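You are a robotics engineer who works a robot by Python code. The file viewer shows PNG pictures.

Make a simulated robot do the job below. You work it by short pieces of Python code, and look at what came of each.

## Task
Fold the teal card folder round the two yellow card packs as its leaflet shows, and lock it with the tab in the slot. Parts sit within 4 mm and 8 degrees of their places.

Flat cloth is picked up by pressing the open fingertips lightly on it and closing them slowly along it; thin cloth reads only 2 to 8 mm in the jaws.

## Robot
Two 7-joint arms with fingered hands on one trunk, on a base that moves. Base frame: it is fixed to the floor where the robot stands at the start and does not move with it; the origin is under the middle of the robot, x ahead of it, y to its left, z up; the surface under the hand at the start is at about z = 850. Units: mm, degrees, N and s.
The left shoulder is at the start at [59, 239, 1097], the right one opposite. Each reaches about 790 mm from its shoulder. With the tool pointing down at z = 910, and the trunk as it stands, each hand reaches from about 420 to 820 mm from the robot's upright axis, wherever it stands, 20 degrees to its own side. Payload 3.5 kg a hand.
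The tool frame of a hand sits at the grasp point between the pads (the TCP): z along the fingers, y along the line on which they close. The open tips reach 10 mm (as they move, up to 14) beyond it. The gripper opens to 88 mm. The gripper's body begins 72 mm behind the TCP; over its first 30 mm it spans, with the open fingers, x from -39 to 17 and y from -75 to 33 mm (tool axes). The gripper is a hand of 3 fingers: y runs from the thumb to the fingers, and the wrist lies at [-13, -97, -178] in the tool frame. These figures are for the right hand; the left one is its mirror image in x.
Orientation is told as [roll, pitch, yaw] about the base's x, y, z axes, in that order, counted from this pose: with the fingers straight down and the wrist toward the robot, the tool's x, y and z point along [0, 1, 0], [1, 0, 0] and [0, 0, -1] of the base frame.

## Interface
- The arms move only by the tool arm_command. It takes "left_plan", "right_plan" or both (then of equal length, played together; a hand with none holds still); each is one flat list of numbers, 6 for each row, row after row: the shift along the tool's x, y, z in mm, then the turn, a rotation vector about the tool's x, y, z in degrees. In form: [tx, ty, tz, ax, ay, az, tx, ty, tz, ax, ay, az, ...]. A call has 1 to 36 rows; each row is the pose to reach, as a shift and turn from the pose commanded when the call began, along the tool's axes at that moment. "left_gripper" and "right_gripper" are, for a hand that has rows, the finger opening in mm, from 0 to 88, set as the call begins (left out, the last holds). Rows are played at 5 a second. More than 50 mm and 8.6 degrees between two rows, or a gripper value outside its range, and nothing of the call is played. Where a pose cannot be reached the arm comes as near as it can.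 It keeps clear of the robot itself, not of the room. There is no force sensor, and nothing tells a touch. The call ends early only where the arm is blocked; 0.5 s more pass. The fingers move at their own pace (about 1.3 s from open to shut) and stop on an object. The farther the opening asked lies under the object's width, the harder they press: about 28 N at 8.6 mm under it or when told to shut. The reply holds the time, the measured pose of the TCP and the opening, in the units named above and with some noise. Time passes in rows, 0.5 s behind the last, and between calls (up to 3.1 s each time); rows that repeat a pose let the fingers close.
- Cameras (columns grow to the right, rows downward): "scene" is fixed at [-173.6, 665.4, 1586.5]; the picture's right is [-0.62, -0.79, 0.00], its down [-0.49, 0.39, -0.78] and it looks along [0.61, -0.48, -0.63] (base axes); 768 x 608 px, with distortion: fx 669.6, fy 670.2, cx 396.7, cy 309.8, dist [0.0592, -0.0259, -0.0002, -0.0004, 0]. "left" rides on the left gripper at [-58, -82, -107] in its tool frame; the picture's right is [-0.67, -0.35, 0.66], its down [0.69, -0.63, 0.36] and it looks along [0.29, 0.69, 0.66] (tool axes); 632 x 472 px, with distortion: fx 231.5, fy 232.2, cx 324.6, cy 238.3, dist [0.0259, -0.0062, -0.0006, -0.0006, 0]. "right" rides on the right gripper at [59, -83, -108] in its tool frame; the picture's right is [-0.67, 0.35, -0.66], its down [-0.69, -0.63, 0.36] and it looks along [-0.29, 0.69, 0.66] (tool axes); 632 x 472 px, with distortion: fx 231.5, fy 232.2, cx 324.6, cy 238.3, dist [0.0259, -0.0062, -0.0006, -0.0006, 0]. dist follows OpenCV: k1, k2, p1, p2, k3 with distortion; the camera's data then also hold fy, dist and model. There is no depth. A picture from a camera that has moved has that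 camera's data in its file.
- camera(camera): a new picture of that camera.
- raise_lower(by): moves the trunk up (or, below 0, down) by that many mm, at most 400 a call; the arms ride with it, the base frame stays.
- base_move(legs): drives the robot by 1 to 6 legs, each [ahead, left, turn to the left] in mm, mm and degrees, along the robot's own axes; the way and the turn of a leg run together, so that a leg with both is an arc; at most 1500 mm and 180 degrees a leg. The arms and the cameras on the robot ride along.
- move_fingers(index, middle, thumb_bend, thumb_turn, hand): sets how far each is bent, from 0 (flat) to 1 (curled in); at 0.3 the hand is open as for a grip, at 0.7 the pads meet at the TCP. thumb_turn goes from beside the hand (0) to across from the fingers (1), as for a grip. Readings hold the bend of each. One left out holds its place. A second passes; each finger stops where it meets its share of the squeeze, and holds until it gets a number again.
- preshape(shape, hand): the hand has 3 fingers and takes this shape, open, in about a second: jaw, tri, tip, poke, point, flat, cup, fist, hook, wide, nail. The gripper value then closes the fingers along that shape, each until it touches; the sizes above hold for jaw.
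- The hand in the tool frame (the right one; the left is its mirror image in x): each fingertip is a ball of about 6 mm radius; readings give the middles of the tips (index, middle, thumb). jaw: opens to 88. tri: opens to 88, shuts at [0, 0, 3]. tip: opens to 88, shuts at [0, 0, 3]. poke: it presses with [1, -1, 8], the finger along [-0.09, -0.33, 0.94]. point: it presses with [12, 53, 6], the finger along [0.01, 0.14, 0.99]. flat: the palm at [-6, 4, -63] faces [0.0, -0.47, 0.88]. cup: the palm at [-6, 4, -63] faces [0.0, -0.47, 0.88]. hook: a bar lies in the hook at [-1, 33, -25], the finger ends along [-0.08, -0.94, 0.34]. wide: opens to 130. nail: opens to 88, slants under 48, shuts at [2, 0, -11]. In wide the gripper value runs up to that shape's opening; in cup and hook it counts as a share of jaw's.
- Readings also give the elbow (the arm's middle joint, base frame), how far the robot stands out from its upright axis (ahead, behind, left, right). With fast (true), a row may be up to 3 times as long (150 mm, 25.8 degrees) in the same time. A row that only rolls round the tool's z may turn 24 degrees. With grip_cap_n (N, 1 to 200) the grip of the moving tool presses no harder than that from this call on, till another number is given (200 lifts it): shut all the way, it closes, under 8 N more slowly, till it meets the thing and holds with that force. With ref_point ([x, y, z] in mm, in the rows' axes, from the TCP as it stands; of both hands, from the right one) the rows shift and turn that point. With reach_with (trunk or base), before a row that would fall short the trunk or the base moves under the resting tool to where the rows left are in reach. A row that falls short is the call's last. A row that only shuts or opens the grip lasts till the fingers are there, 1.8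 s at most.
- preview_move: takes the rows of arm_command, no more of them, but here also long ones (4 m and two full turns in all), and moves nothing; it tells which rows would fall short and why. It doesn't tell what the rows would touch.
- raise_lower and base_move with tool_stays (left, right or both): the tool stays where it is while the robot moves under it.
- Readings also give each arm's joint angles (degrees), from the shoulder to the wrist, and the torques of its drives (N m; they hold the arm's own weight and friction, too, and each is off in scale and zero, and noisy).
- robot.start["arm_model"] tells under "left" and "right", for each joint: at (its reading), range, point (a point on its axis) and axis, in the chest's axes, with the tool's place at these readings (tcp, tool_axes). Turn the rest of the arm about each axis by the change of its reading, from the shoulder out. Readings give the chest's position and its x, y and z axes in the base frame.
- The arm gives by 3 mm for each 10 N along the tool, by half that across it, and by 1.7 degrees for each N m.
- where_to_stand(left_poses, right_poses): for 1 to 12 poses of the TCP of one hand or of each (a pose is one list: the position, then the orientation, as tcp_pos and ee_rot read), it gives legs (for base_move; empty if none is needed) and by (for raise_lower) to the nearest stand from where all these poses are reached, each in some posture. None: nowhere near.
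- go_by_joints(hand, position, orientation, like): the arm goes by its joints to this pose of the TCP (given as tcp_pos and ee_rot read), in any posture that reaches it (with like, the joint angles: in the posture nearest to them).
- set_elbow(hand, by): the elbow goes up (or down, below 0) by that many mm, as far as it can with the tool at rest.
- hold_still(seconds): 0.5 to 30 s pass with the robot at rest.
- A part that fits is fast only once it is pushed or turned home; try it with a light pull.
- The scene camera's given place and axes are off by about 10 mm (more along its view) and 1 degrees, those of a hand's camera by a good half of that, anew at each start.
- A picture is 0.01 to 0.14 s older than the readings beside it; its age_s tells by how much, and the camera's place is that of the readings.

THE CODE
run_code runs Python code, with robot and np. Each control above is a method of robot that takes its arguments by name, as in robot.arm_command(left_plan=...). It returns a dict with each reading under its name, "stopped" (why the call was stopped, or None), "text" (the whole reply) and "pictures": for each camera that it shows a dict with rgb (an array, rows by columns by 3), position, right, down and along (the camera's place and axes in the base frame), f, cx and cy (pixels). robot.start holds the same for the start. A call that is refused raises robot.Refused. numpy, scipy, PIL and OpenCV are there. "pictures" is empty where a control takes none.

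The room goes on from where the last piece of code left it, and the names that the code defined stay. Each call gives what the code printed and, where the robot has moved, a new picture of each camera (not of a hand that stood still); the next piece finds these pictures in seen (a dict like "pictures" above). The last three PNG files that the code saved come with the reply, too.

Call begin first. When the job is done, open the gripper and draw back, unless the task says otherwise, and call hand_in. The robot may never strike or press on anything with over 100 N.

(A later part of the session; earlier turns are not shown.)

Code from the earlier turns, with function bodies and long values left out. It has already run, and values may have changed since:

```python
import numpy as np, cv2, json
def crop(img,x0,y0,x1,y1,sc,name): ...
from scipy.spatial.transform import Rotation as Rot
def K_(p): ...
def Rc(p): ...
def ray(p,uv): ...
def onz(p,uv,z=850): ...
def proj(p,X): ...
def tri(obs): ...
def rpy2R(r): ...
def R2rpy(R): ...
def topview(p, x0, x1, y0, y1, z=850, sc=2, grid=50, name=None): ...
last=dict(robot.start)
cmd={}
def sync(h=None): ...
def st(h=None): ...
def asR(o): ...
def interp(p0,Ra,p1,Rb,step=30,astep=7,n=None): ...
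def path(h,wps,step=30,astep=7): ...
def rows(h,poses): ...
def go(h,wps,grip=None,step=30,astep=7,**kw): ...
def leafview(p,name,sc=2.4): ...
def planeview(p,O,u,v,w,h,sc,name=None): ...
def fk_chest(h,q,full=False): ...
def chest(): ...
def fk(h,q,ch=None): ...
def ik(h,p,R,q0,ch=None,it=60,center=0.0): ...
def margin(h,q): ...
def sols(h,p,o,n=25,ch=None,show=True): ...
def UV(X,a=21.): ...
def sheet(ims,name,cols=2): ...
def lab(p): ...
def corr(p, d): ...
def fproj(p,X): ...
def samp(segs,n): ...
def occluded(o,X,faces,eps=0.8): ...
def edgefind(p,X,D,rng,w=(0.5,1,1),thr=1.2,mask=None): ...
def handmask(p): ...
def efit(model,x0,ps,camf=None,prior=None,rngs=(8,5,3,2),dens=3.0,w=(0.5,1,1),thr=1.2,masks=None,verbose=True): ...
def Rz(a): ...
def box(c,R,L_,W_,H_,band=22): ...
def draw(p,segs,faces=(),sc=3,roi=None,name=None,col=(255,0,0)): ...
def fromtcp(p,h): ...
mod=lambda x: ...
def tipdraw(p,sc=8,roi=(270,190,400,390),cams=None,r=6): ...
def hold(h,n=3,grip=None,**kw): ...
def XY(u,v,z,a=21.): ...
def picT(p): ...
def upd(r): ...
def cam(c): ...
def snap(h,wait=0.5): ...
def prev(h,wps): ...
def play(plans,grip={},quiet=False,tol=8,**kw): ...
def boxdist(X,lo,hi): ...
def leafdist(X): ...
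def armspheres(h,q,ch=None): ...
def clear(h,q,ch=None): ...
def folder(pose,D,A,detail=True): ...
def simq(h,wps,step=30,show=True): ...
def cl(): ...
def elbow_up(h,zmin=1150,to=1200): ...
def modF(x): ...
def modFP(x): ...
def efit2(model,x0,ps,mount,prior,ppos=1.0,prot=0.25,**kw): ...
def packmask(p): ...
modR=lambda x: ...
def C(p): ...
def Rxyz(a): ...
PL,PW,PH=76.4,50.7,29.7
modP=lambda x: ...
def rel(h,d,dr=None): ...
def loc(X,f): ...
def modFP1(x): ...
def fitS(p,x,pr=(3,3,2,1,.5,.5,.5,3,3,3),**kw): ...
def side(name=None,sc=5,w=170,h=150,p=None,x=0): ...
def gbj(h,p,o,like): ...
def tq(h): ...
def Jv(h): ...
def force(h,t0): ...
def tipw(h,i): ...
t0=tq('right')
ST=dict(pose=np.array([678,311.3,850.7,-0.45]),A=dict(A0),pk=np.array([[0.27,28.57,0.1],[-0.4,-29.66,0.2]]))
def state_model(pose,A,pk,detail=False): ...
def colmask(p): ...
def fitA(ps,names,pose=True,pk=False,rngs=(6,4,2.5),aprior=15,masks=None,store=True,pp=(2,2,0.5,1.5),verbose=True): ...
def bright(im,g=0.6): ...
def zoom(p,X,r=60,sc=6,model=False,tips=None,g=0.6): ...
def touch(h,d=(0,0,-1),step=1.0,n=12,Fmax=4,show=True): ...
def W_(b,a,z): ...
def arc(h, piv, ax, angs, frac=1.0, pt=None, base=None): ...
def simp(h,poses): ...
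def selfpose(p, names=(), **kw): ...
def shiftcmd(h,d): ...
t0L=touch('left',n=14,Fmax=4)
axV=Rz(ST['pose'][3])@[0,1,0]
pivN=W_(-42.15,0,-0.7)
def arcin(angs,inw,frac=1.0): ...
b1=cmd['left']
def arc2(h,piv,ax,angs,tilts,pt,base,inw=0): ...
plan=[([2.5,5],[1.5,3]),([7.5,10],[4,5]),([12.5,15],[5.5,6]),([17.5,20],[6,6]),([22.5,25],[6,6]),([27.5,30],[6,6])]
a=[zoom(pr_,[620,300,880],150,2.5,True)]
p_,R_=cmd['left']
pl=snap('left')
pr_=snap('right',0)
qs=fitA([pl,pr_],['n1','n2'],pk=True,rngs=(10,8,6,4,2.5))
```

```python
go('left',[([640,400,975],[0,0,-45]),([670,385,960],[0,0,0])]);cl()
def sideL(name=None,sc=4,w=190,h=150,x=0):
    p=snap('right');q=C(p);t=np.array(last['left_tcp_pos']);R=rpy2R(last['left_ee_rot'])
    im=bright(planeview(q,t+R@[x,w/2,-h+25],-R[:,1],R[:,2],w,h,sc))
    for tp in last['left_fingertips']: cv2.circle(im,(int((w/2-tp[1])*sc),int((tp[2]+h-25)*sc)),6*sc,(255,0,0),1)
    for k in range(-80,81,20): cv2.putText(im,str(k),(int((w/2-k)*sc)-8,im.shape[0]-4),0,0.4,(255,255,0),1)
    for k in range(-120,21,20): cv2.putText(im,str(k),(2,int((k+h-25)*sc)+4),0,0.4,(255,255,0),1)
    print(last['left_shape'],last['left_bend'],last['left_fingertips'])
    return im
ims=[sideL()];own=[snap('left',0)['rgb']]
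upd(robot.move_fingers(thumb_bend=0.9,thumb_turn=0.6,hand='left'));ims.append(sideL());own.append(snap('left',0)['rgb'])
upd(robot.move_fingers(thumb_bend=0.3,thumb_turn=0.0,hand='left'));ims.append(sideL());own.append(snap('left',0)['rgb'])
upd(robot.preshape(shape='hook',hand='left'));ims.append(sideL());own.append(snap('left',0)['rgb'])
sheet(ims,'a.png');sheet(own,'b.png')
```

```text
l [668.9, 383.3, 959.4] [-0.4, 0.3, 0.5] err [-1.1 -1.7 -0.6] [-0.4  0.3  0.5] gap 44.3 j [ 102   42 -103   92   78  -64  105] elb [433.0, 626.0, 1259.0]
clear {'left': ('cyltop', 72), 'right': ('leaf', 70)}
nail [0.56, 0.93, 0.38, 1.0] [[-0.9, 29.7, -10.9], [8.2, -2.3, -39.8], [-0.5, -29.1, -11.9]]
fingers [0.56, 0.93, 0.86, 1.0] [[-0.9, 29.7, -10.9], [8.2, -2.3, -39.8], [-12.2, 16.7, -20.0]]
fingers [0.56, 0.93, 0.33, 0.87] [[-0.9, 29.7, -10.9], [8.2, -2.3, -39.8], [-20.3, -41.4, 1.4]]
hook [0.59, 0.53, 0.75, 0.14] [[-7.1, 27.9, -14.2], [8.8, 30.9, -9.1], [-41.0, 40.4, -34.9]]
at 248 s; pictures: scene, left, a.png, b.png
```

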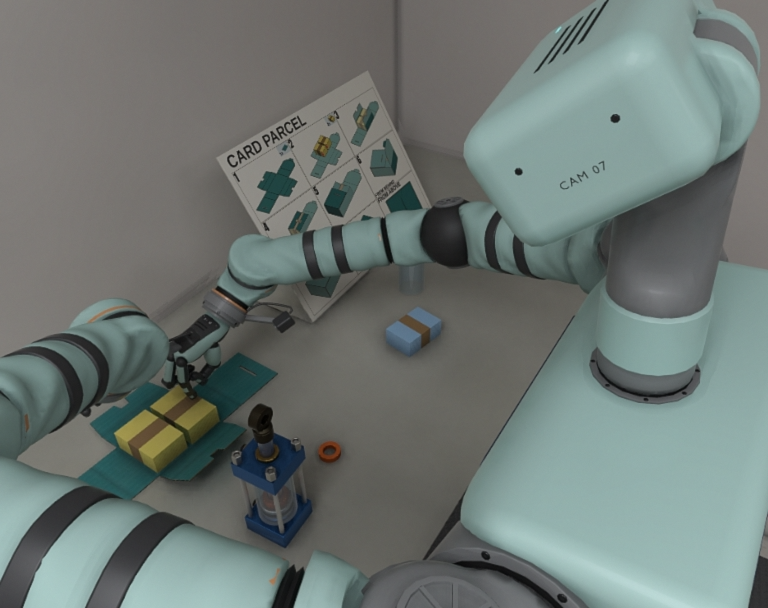

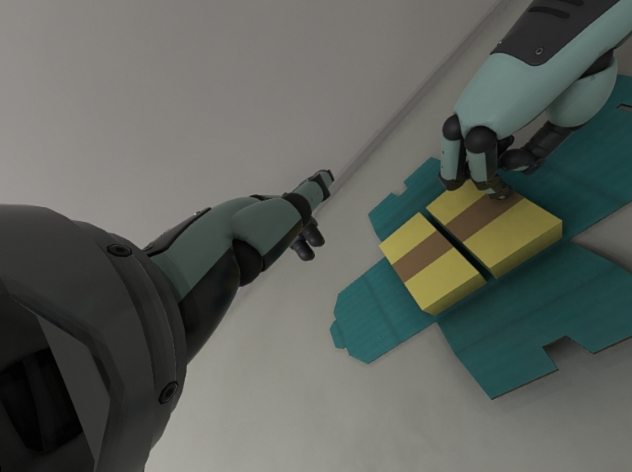

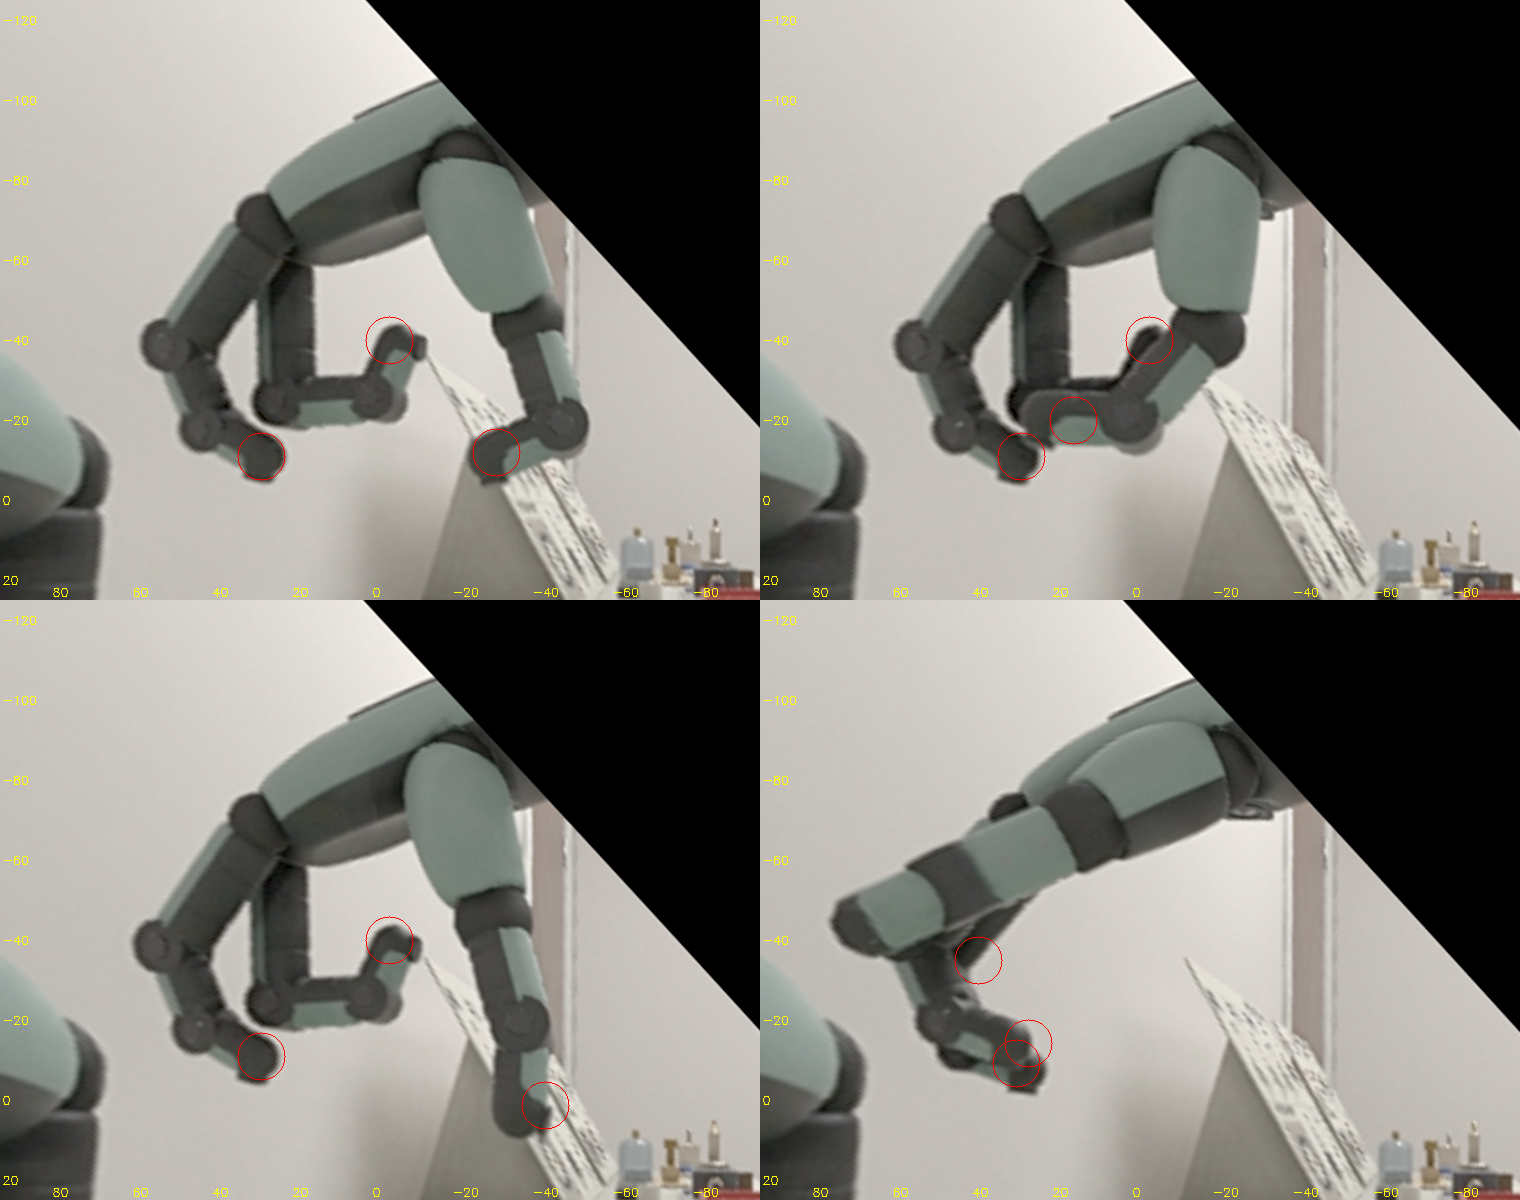

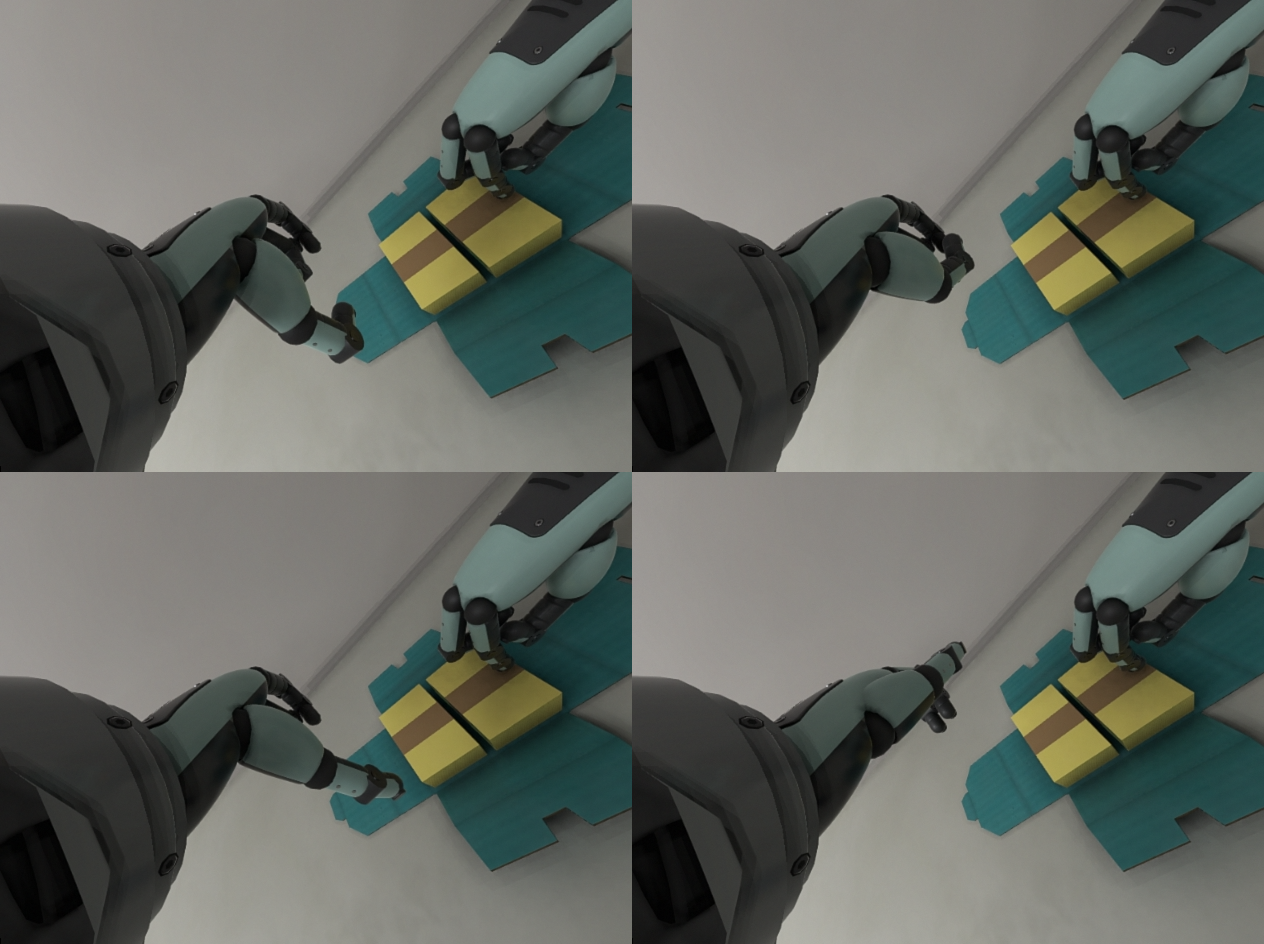

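```python
print('right force',force('right',t0).round(1),tipw('right',0).round(1))
def pose_for(h,X,o,pt):
    R=asR(o);return (np.array(X,float)-R@np.array(pt,float),R)
def hh(qL=None,qR=None):
    a=armspheres('left',qL if qL is not None else last['left_joint angles']);b=armspheres('right',qR if qR is not None else last['right_joint angles'])
    def handsph(h,q):
        p,R,_,_=fk(h,q);sx=1 if h=='right' else -1
        return np.array([np.r_[p+R@[-3*sx,y,z],r] for y,z,r in[(15,-65,24),(-10,-80,26),(-30,-100,28),(25,-35,20),(-25,-50,22)]])
    a=np.vstack([a,handsph('left',qL if qL is not None else last['left_joint angles'])]);b=np.vstack([b,handsph('right',qR if qR is not None else last['right_joint angles'])])
    d=np.linalg.norm(a[:,None,:3]-b[None,:,:3],axis=-1)-a[:,None,3]-b[None,:,3];i,j=np.unravel_index(d.argmin(),d.shape)
    return round(d.min()),int(i//7),int(j//7)
mt=np.array(last['left_fingertips'][1]);oF=[0,-10,-28]
P1=pose_for('left',W_(119,33,40),oF,mt);P2=pose_for('left',W_(119,33,4.5),oF,mt)
print(P1[0].round(),P2[0].round())
q,_=simq('left',[([700,390,950],oF),P1,P2]);print(hh(q))
axV=Rz(ST['pose'][3])@[0,1,0];axU=Rz(ST['pose'][3])@[1,0,0];pivF=W_(42.15,0,-0.7)
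for p_,R_ in arc2('left',pivF,-axV,[10,20,30,40,50],[10,18,22,24,25],mt,pose_for('left',W_(113.5,33,4.5),oF,mt)):
    q,e,_=ik('left',p_,R_,q);print(q.round(),e.round(1),clear('left',q),hh(q),loc(p_+R_@[-58,-82,-107],ST['pose']).round(),loc(p_+R_@[13,-75,-135],ST['pose']).round())
```

```text
right force [ 0.7 -2.1  8.6] [678.3 260.7 887.1]
[774. 342. 876.] [774. 342. 841.]
 sim left [  84.   19. -104.   41.   94.  -18.   27.] clear ('table', 60) margin 39 err 0.1
(24, 5, 6)
[ 77.  26. -90.  55.  35. -22.  71.] 0.1 ('table', 46) (35, 5, 6) [-44.  27.  67.] [-17.  91. 101.]
[ 69.  27. -78.  60.  13. -28.  78.] 0.0 ('rods', 15) (44, 5, 6) [-54.  27.  57.] [-32.  91.  94.]
[ 65.  28. -73.  65.   5. -31.  80.] 0.0 ('rods', 2) (43, 6, 6) [-61.  27.  57.] [-42.  91.  95.]
[ 64.  30. -71.  69.   2. -33.  81.] 0.0 ('rods', -5) (40, 6, 6) [-70.  27.  61.] [-52.  91. 100.]
[ 63.  31. -70.  74.   2. -36.  82.] 0.0 ('rods', -9) (38, 6, 6) [-79.  27.  66.] [-62.  91. 106.]
at 248 s; pictures: none, as the robot has not moved
```

```python
st('right');print(cmd['right'][0],last['right_fingertips'],last['right_bend'],last['right_shape'],loc(tipw('right',0),ST['pose']).round(1))
pl=snap('left');pr_=snap('right',0)
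sheet([zoom(pl,tipw('right',0),70,5),zoom(pr_,tipw('right',0),70,5)],'a.png')
```

```text
right [681.7, 265.8, 888.0] [-0.1, -20.3, 80.2] gap 0.0 j [67.7, 33.6, -64.3, 55.4, 143.7, -55.3, -60.2] elb [414.0, -18.0, 1093.0]
[683.  267.  884.5] [[2.5, -5.6, -1.1], [-7.9, -2.7, -40.2], [4.9, -3.2, -34.4]] [0.75, 0.93, 1.0, 1.0] poke [ -2.5 -48.9  36.4]
at 248 s; pictures: scene, a.png
```

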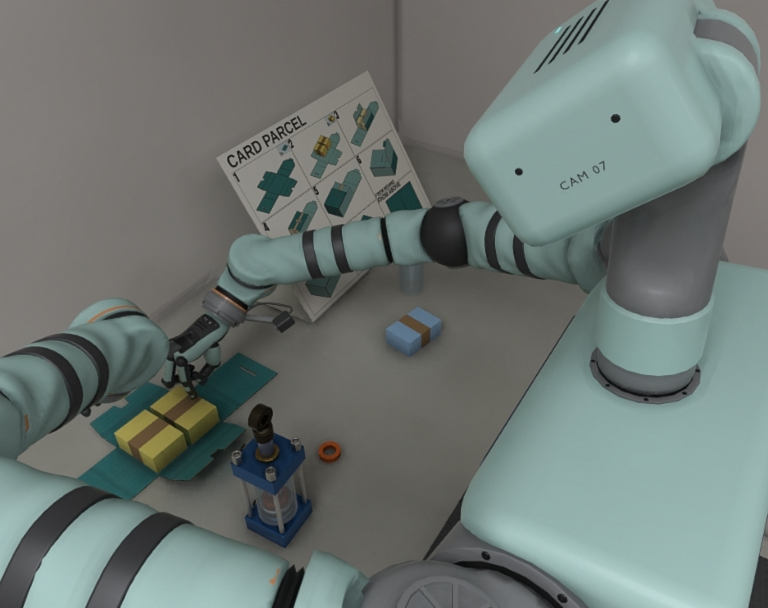

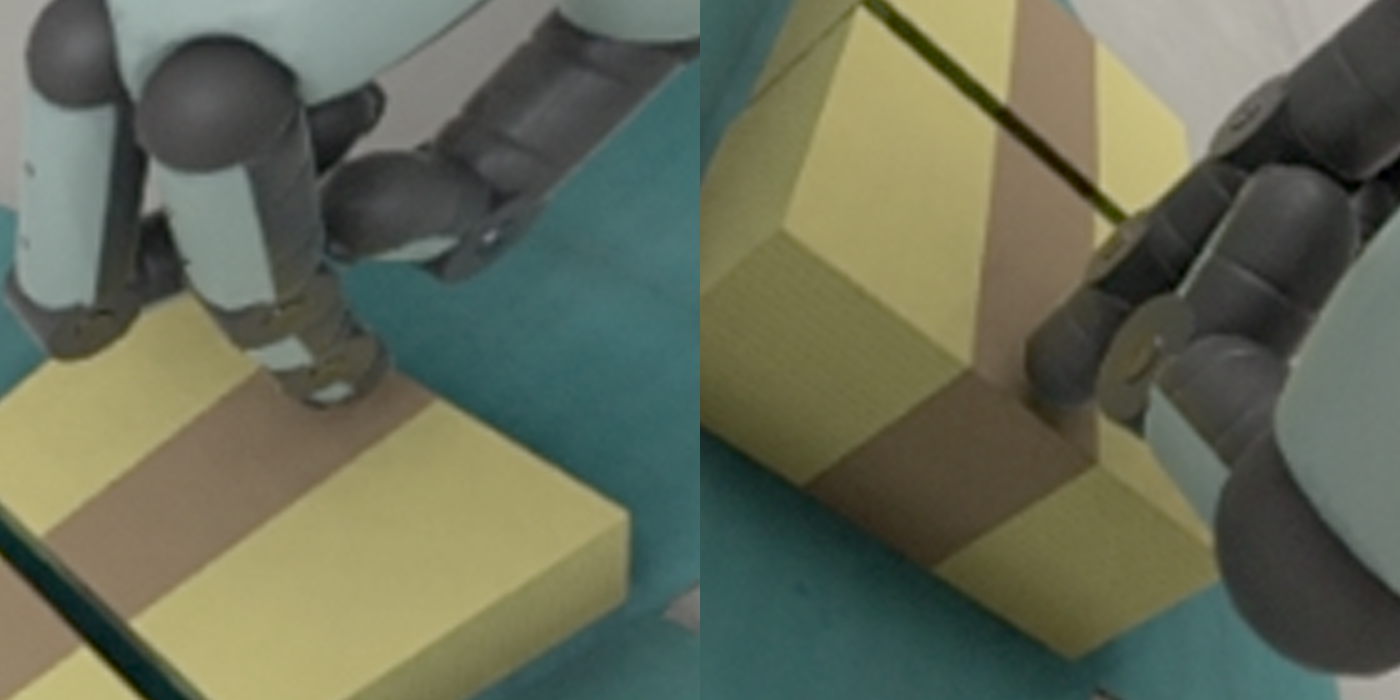

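```python
go('right',[rel('right',[0,0,15]),rel('right',[0,-50,45])],step=12)
upd(robot.preshape(shape='point',hand='right'));sync('right');print(last['right_fingertips'])
it=np.array(last['right_fingertips'][0]);oH=[0,-18,75]
Ph=pose_for('right',W_(0,-25,PH+6+10),oH,it)
q,_=simq('right',[Ph]);print(hh(None,q))
go('right',[Ph],step=15);elbow_up('right',1100,1130);cl()
go('right',[rel('right',[0,0,-5])],quiet=True)
t0R=touch('right',step=1.5,Fmax=9)
pl=snap('left');pr_=snap('right',0)
sheet([zoom(pl,tipw('right',0),100,3.5),zoom(pr_,tipw('right',0),100,3.5)],'a.png')
```

```text
r [682.9, 217.8, 930.4] [-0.1, -20.3, 80.2] err [-0.1  0.8  0.9] [ 0.3 -0.1  0.2] gap 0.0 j [ 67  42 -59  62 143 -62 -54] elb [409.0, -56.0, 1107.0]
[[12.6, 58.0, -2.1], [-7.5, -7.5, -42.8], [16.9, 35.0, -18.0]]
 sim right [ 64.  38. -62.  61. 136. -52. -55.] clear ('leaf', 55) margin 25 err 0.0
(126, 6, 6)
r [681.4, 226.4, 874.3] [0.0, -18.1, 75.0] err [ 1.4 -2.2 -2.2] [ 0.1 -0.   0. ] gap 0.0 j [ 63  38 -61  61 135 -52 -55] elb [401.0, -51.0, 1081.0]
 elbow -> [419.0, -48.0, 1130.0] None
clear {'left': ('cyltop', 74), 'right': ('leaf', 54)}
[680.  228.6 868.5] [680.2, 229.9, 869.3] [12.3, 53.5, 0.0] [14.9, 24.5, -23.3] [0.9 0.1 1.6]
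[680.  228.6 867. ] [680.8, 228.2, 867.5] [11.6, 54.1, -0.2] [14.9, 24.5, -23.3] [ 1.2 -0.4  4.4]
[680.  228.6 865.5] [681.5, 228.1, 868.6] [11.6, 54.2, -0.8] [14.9, 24.5, -23.3] [1.6 0.6 5.7]
[680.  228.6 864. ] [681.6, 228.0, 868.2] [11.5, 53.7, -0.6] [14.9, 24.5, -23.3] [1.9 1.1 8. ]
[680.  228.6 862.5] [681.5, 228.0, 868.4] [12.3, 52.6, 0.2] [14.9, 24.5, -23.3] [ 1.3  0.5 10.3]
at 261 s; pictures: scene, right, a.png
```

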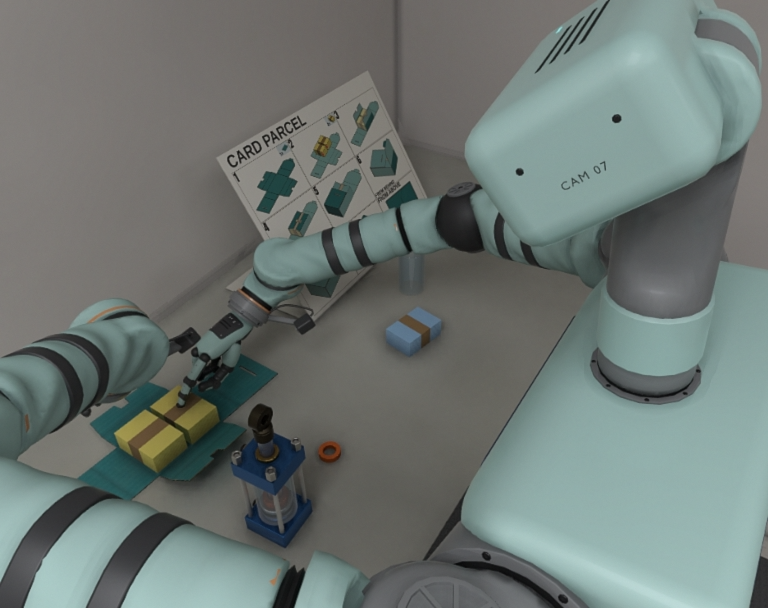

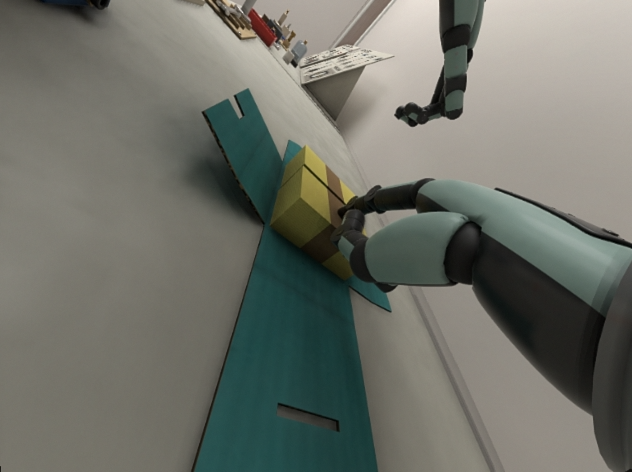

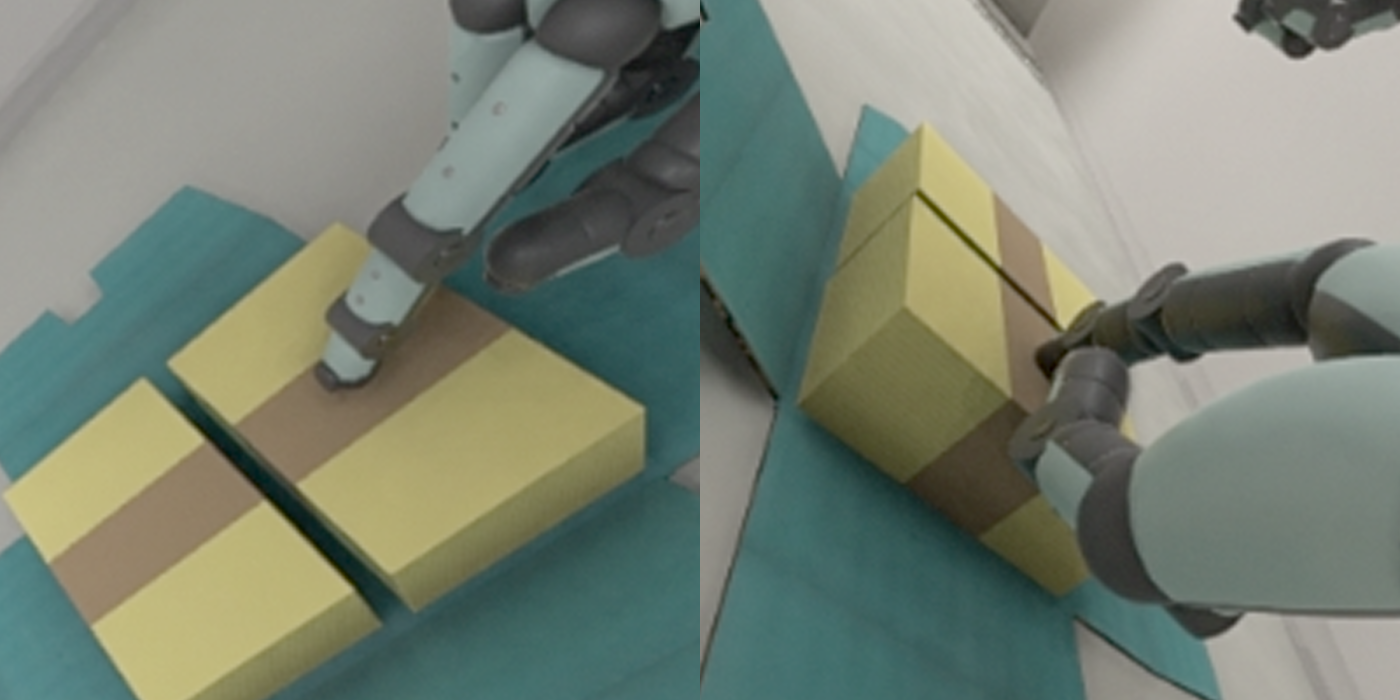

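```python
qs=fitA([pl,pr_],['n1','n2'],pk=True)
oF=[0,-8,-28];mt=np.array(last['left_fingertips'][1])
P1=pose_for('left',W_(120,26,45),oF,mt);P2=pose_for('left',W_(120,26,14),oF,mt)
q,_=simq('left',[([700,390,950],oF),P1,P2]);print(hh(q))
go('left',[([700,390,950],oF),P1]);elbow_up('left',1160,1200);print(hh());cl()
go('left',[P2],step=8);print(hh());cl()
pl=snap('left');pr_=snap('right',0);print(selfpose(pl))
sheet([zoom(pl,tipw('left',1),70,5),zoom(pr_,tipw('left',1),70,5)],'a.png')
```

```text
n [380, 324] med|r| 0.198 inl 0.93
pose [683.6 311.2 850.8  -2.7] {'n1': 24.3, 'n2': 4.3} pk [  0.2  28.4   0.1  -1.  -29.2   0. ] dv [[0.4, -0.5, 0.7], [-1.4, -1.7, -0.1]]
 sim left [ 83.  18. -99.  38.  97. -24.  23.] clear ('cyltop', 70) margin 36 err 0.1
(59, 5, 6)
l [774.4, 337.2, 879.9] [-0.1, -7.8, -27.8] err [-0.2 -0.3 -2.6] [0.  0.2 0.2] gap 40.1 j [ 88  23 -99  46  92 -26  32] elb [446.0, 550.0, 1156.0]
 elbow -> [448.0, 506.0, 1193.0] None
(72, 5, 6)
clear {'left': ('cyltop', 88), 'right': ('leaf', 49)}
l [775.0, 336.6, 850.7] [-0.2, -7.8, -27.8] err [ 0.4 -0.9 -0.8] [-0.1  0.3  0.2] gap 40.1 j [  94   14 -131   40  141  -11    4] elb [444.0, 506.0, 1166.0]
(58, 5, 6)
clear {'left': ('table', 74), 'right': ('leaf', 50)}
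(array([682.61501669, 310.8214943 , 852.27554864,  -2.9783272 ]), array([89.97807992, 30.73940841, -1.67809306]), [array([110.4,  13.6,  16.2]), array([120.4,  26.5,  11.5]), array([104.9, -21.2,  38.5])])
at 267 s; pictures: scene, right, left, a.png
```

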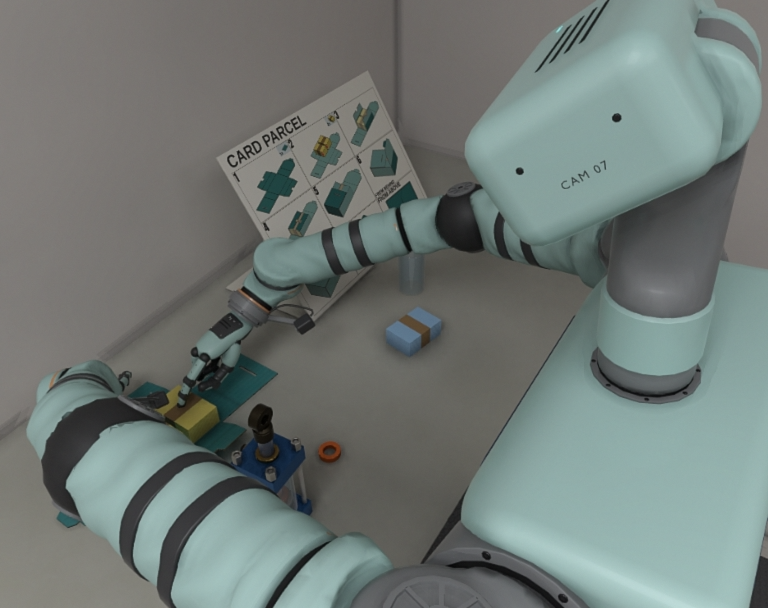

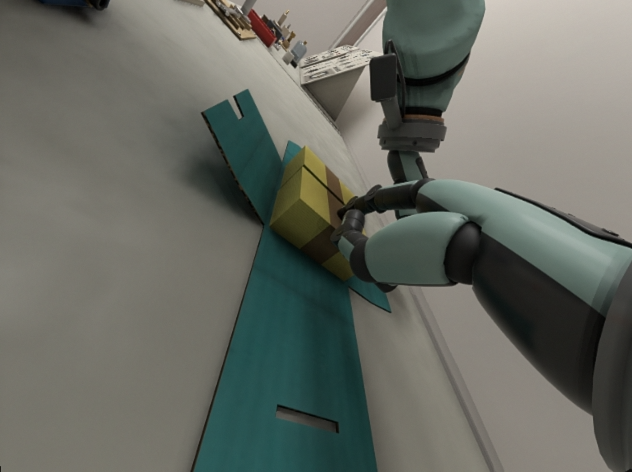

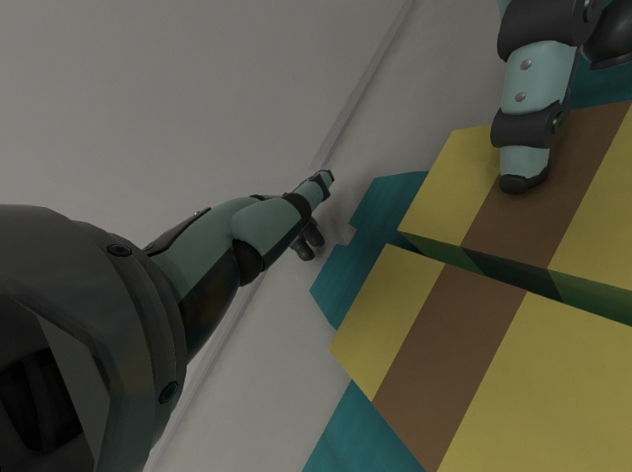

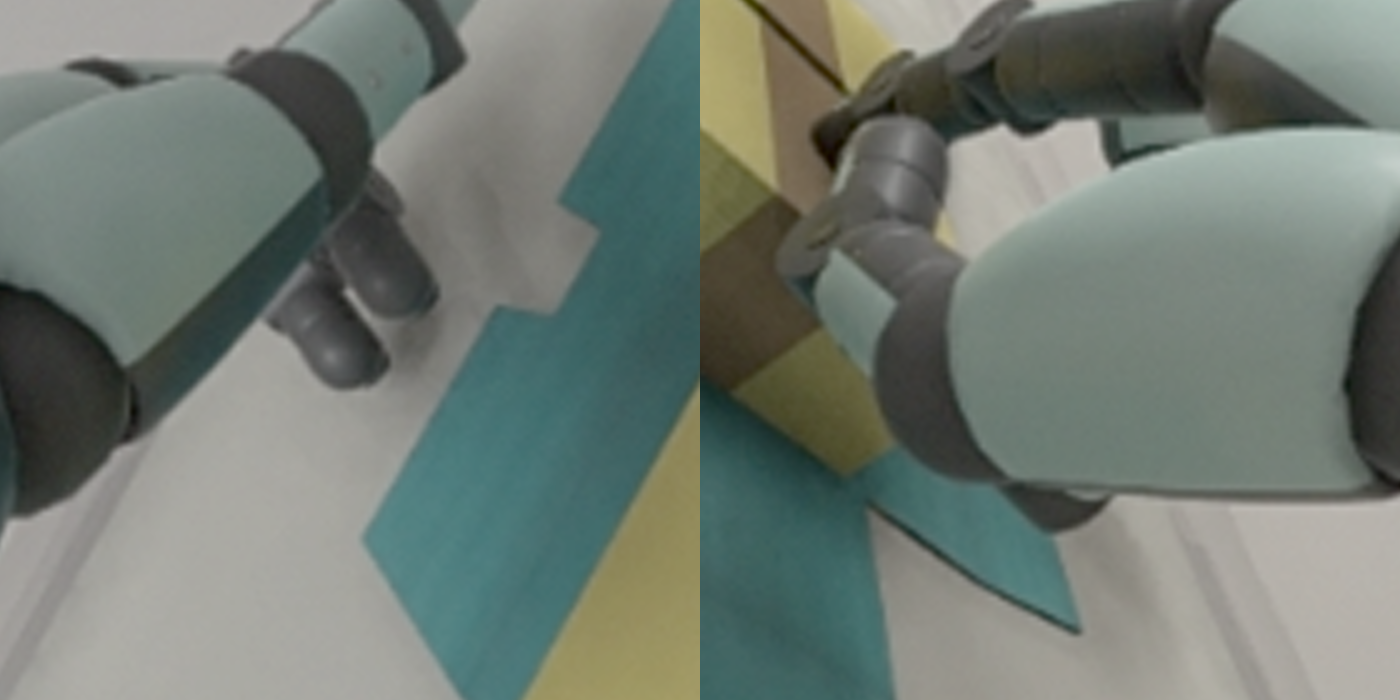

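```python
upd(robot.move_fingers(index=0.9,hand='left'));print(last['left_fingertips'])
upd(robot.set_elbow(hand='left',by=-40));st('left');cl()
def touch(h,d=(0,0,-1),step=1.0,n=12,Fmax=4,show=True,fi=0,t0=None):
    d=np.array(d,float);d/=np.linalg.norm(d)
    go(h,[rel(h,d*step)],quiet=True);hold(h,1,quiet=True);t0=tq(h)
    for k in range(n):
        go(h,[rel(h,d*step)],quiet=True);hold(h,1,quiet=True)
        F=force(h,t0)
        if show: print(loc(cmd[h][0]+cmd[h][1]@last[h+'_fingertips'][fi],ST['pose']).round(1),loc(tipw(h,fi),ST['pose']).round(1),last[h+'_fingertips'][fi],F.round(1))
        if -F@d>Fmax: break
    return t0
go('left',[rel('left',[0,0,-2])],quiet=True)
t0L=touch('left',n=12,Fmax=2.5,fi=1)
print('slide')
_=touch('left',-axU,step=1.2,n=9,Fmax=1.8,fi=1)
pl=snap('left');print(selfpose(pl,['f1']))
sheet([zoom(pl,tipw('left',1),50,8)],'a.png',1)
```

```text
[[-7.1, 15.0, -16.1], [8.8, 30.9, -9.1], [-41.0, 40.4, -34.9]]
left [774.1, 337.2, 849.9] [-0.1, -7.8, -27.8] gap 41.3 j [83.2, 19.1, -96.4, 40.1, 92.2, -25.2, 26.8] elb [443.0, 536.0, 1128.0]
clear {'left': ('table', 76), 'right': ('leaf', 51)}
[120.  26.  10.] [119.6  25.9   8.5] [8.8, 30.9, -9.1] [ 0.3  0.  -0.4]
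[120.  26.   9.] [120.   24.9   8.3] [8.8, 30.9, -9.1] [ 0.6 -0.1 -0.4]
[120.  26.   8.] [120.9  25.9   5.8] [8.8, 30.9, -9.1] [ 0.4 -0.2 -0.2]
[120.  26.   7.] [118.6  25.3   6.5] [8.8, 30.9, -9.1] [0.7 0.  0.2]
[120.  26.   6.] [120.8  25.2   6.9] [8.8, 30.9, -9.1] [ 1.  -0.5  1.2]
[120.  26.   5.] [120.9  25.4   6.5] [8.8, 30.9, -9.1] [ 0.8 -1.   2.9]
slide
[118.6  25.7   4.8] [118.6  26.3   5.8] [8.9, 31.9, -8.8] [0.2 0.6 0.7]
[117.4  25.7   4.8] [118.1  24.9   4.9] [8.9, 31.9, -8.8] [-0.2  0.6  1.3]
[116.2  25.7   4.8] [117.4  25.5   3.4] [8.9, 31.9, -8.8] [0.2 0.9 0.5]
[115.   25.7   4.8] [115.4  27.3   4.1] [8.9, 31.9, -8.8] [-0.4 -0.1  0.3]
[113.8  25.7   4.8] [114.   26.1   5.3] [8.9, 31.9, -8.8] [-1.5  1.1  1.3]
[112.6  25.7   4.8] [113.7  26.8   5.4] [8.9, 31.9, -8.8] [-0.4  0.2 -0.1]
[111.4  25.7   4.8] [113.2  26.6   4.5] [8.9, 31.9, -8.8] [-0.7  0.7  0.3]
[110.2  25.7   4.8] [111.   25.8   4.1] [8.9, 31.9, -8.8] [-0.7  0.5 -0.9]
[109.9  25.    6.2] [110.6  26.2   6.5] [8.7, 33.2, -10.0] [-0.5  0.6  0. ]
(array([682.93323101, 311.6319239 , 852.04356856,  -2.96040952,  -0.5398231 ]), array([79.18805791, 32.16696228, -9.03862364]), [array([61.3, 35.5, 22.7]), array([111.5,  26.9,   5.4]), array([ 94. , -19.7,  31.3])])
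at 287 s; pictures: scene, left, a.png
```

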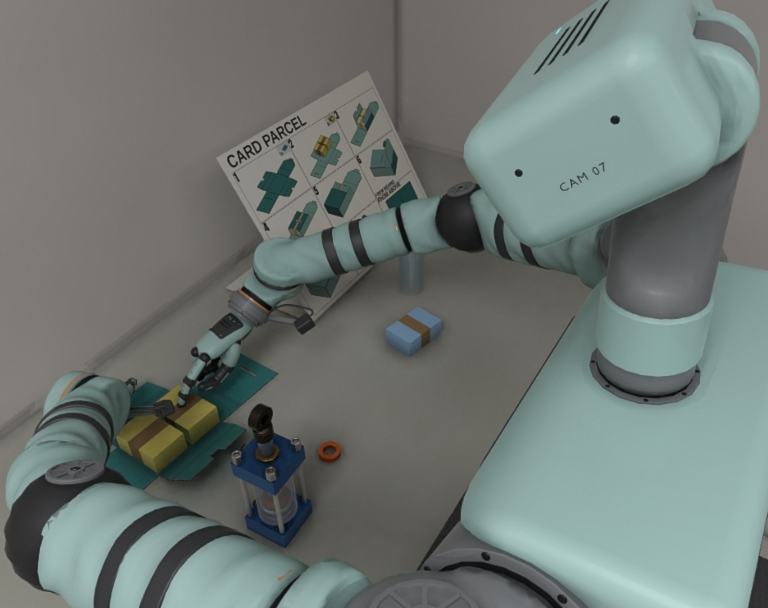

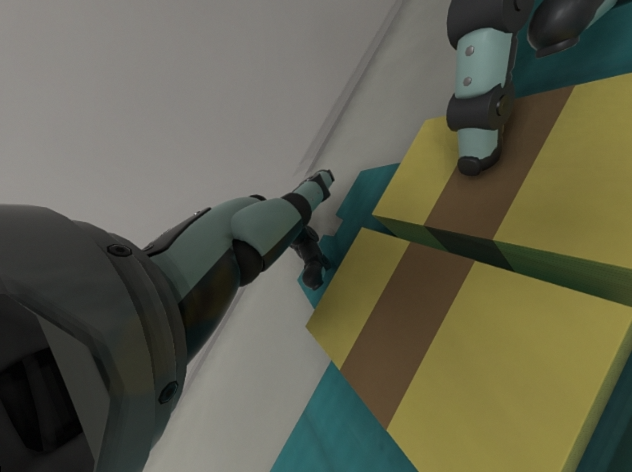

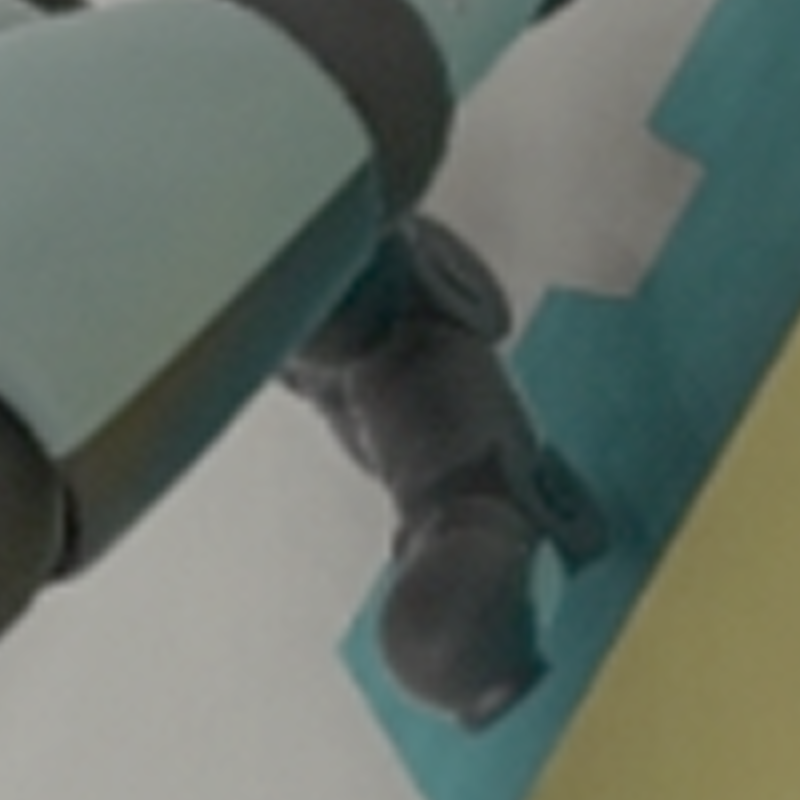

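```python
pivF=W_(42.15,0,-0.7);mt=np.array([8.8,31.5,-9.1])
b2=(cmd['left'][0]+[0,0,1.0],cmd['left'][1])
play({'left':arc2('left',pivF,-axV,[2,4,6,8],[1,2,3,4],mt,b2)})
pl=snap('left');print(selfpose(pl,['f1']),last['left_fingertips'])
sheet([zoom(pl,tipw('left',1),50,8)],'a.png',1)
```

```text
l [762.1, 337.9, 850.0] [1.6, -11.4, -27.9] err [ 0.  -0.2 -0.5] [-0.   0.3  0.4] gap 50.1 j [  84   24 -100   53   63  -22   57] elb [443.0, 562.0, 1139.0]
(array([682.58055908, 310.57078733, 851.91475699,  -3.09295688, 494.98812323]), array([77.72731249, 31.86109305, -2.02564932]), [array([57.7, 35.1, 28.4]), array([110.9,  26.7,  13.5]), array([ 89.9, -20. ,  39.1])]) [[-4.6, -13.1, -33.8], [9.5, 34.7, -8.6], [-41.0, 40.4, -34.9]]
at 289 s; pictures: scene, left, a.png
```

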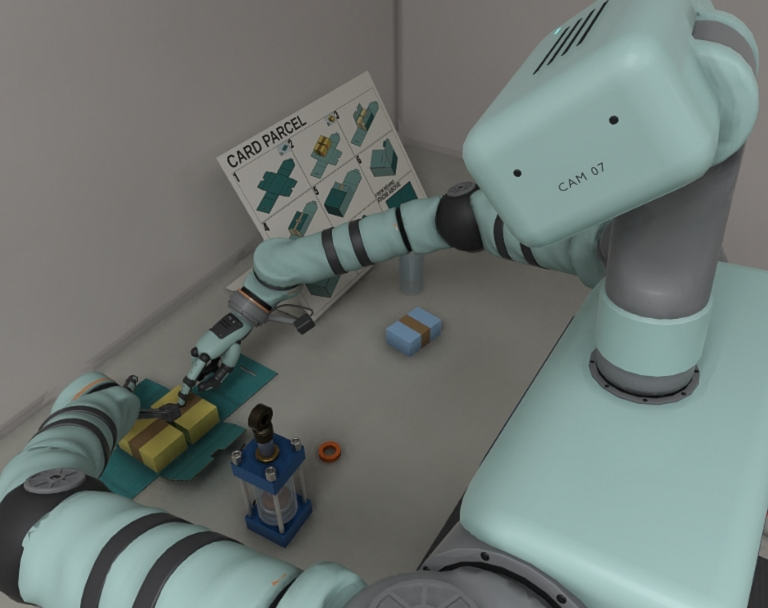

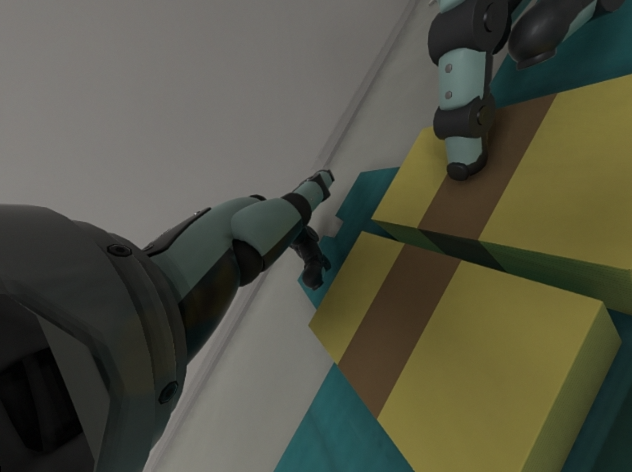

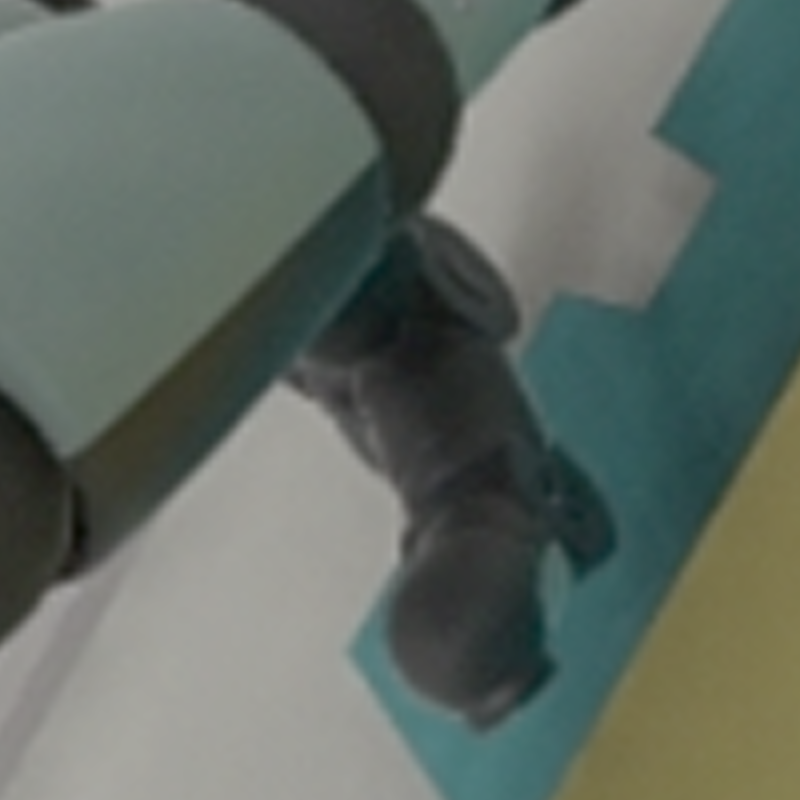

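```python
a=[]
for angs,tl in(([11,14],[5,6]),([17,20],[7,8]),([23,26],[9,10]),([29,32],[11,12]),([35,38],[13,14]),([41,44],[15,16])):
    play({'left':arc2('left',pivF,-axV,angs,tl,mt,b2,0.0)})
    pl=snap('left');print(last['left_fingertips'][1],clear('left',last['left_joint angles']),hh())
    a+=[zoom(pl,tipw('left',1),70,4)]
    if last['left_fingertips'][1][1]<31.5 or clear('left',last['left_joint angles'])[1]<15: break
sheet(a,'a.png',3)
```

```text
l [759.4, 338.6, 854.3] [2.5, -13.2, -27.9] err [-1.2  0.4 -1.9] [-0.   0.2  0.6] gap 50.1 j [ 83  26 -97  56  54 -25  63] elb [442.0, 571.0, 1137.0]
[10.4, 34.0, -7.7] ('table', 67) (64, 5, 6)
l [758.9, 338.1, 859.6] [3.3, -15.0, -28.4] err [ 0.4 -0.2 -2. ] [-0.1  0.3  0.3] gap 50.1 j [ 81  28 -93  60  46 -27  68] elb [439.0, 583.0, 1132.0]
[10.4, 34.0, -7.7] ('table', 68) (68, 5, 6)
l [757.7, 339.4, 866.5] [4.2, -16.6, -28.6] err [ 1.9  0.9 -0.2] [0.  0.5 0.3] gap 50.1 j [ 80  29 -90  63  41 -29  71] elb [439.0, 592.0, 1127.0]
[10.2, 33.1, -7.7] ('rods', 62) (71, 5, 6)
l [750.7, 337.2, 869.2] [5.4, -18.6, -29.0] err [-1.7 -1.4 -2.3] [0.1 0.2 0.3] gap 50.1 j [ 77  30 -87  67  35 -33  75] elb [434.0, 599.0, 1121.0]
[9.4, 31.1, -9.0] ('rods', 54) (74, 6, 6)
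at 294 s; pictures: scene, right, left, a.png
```

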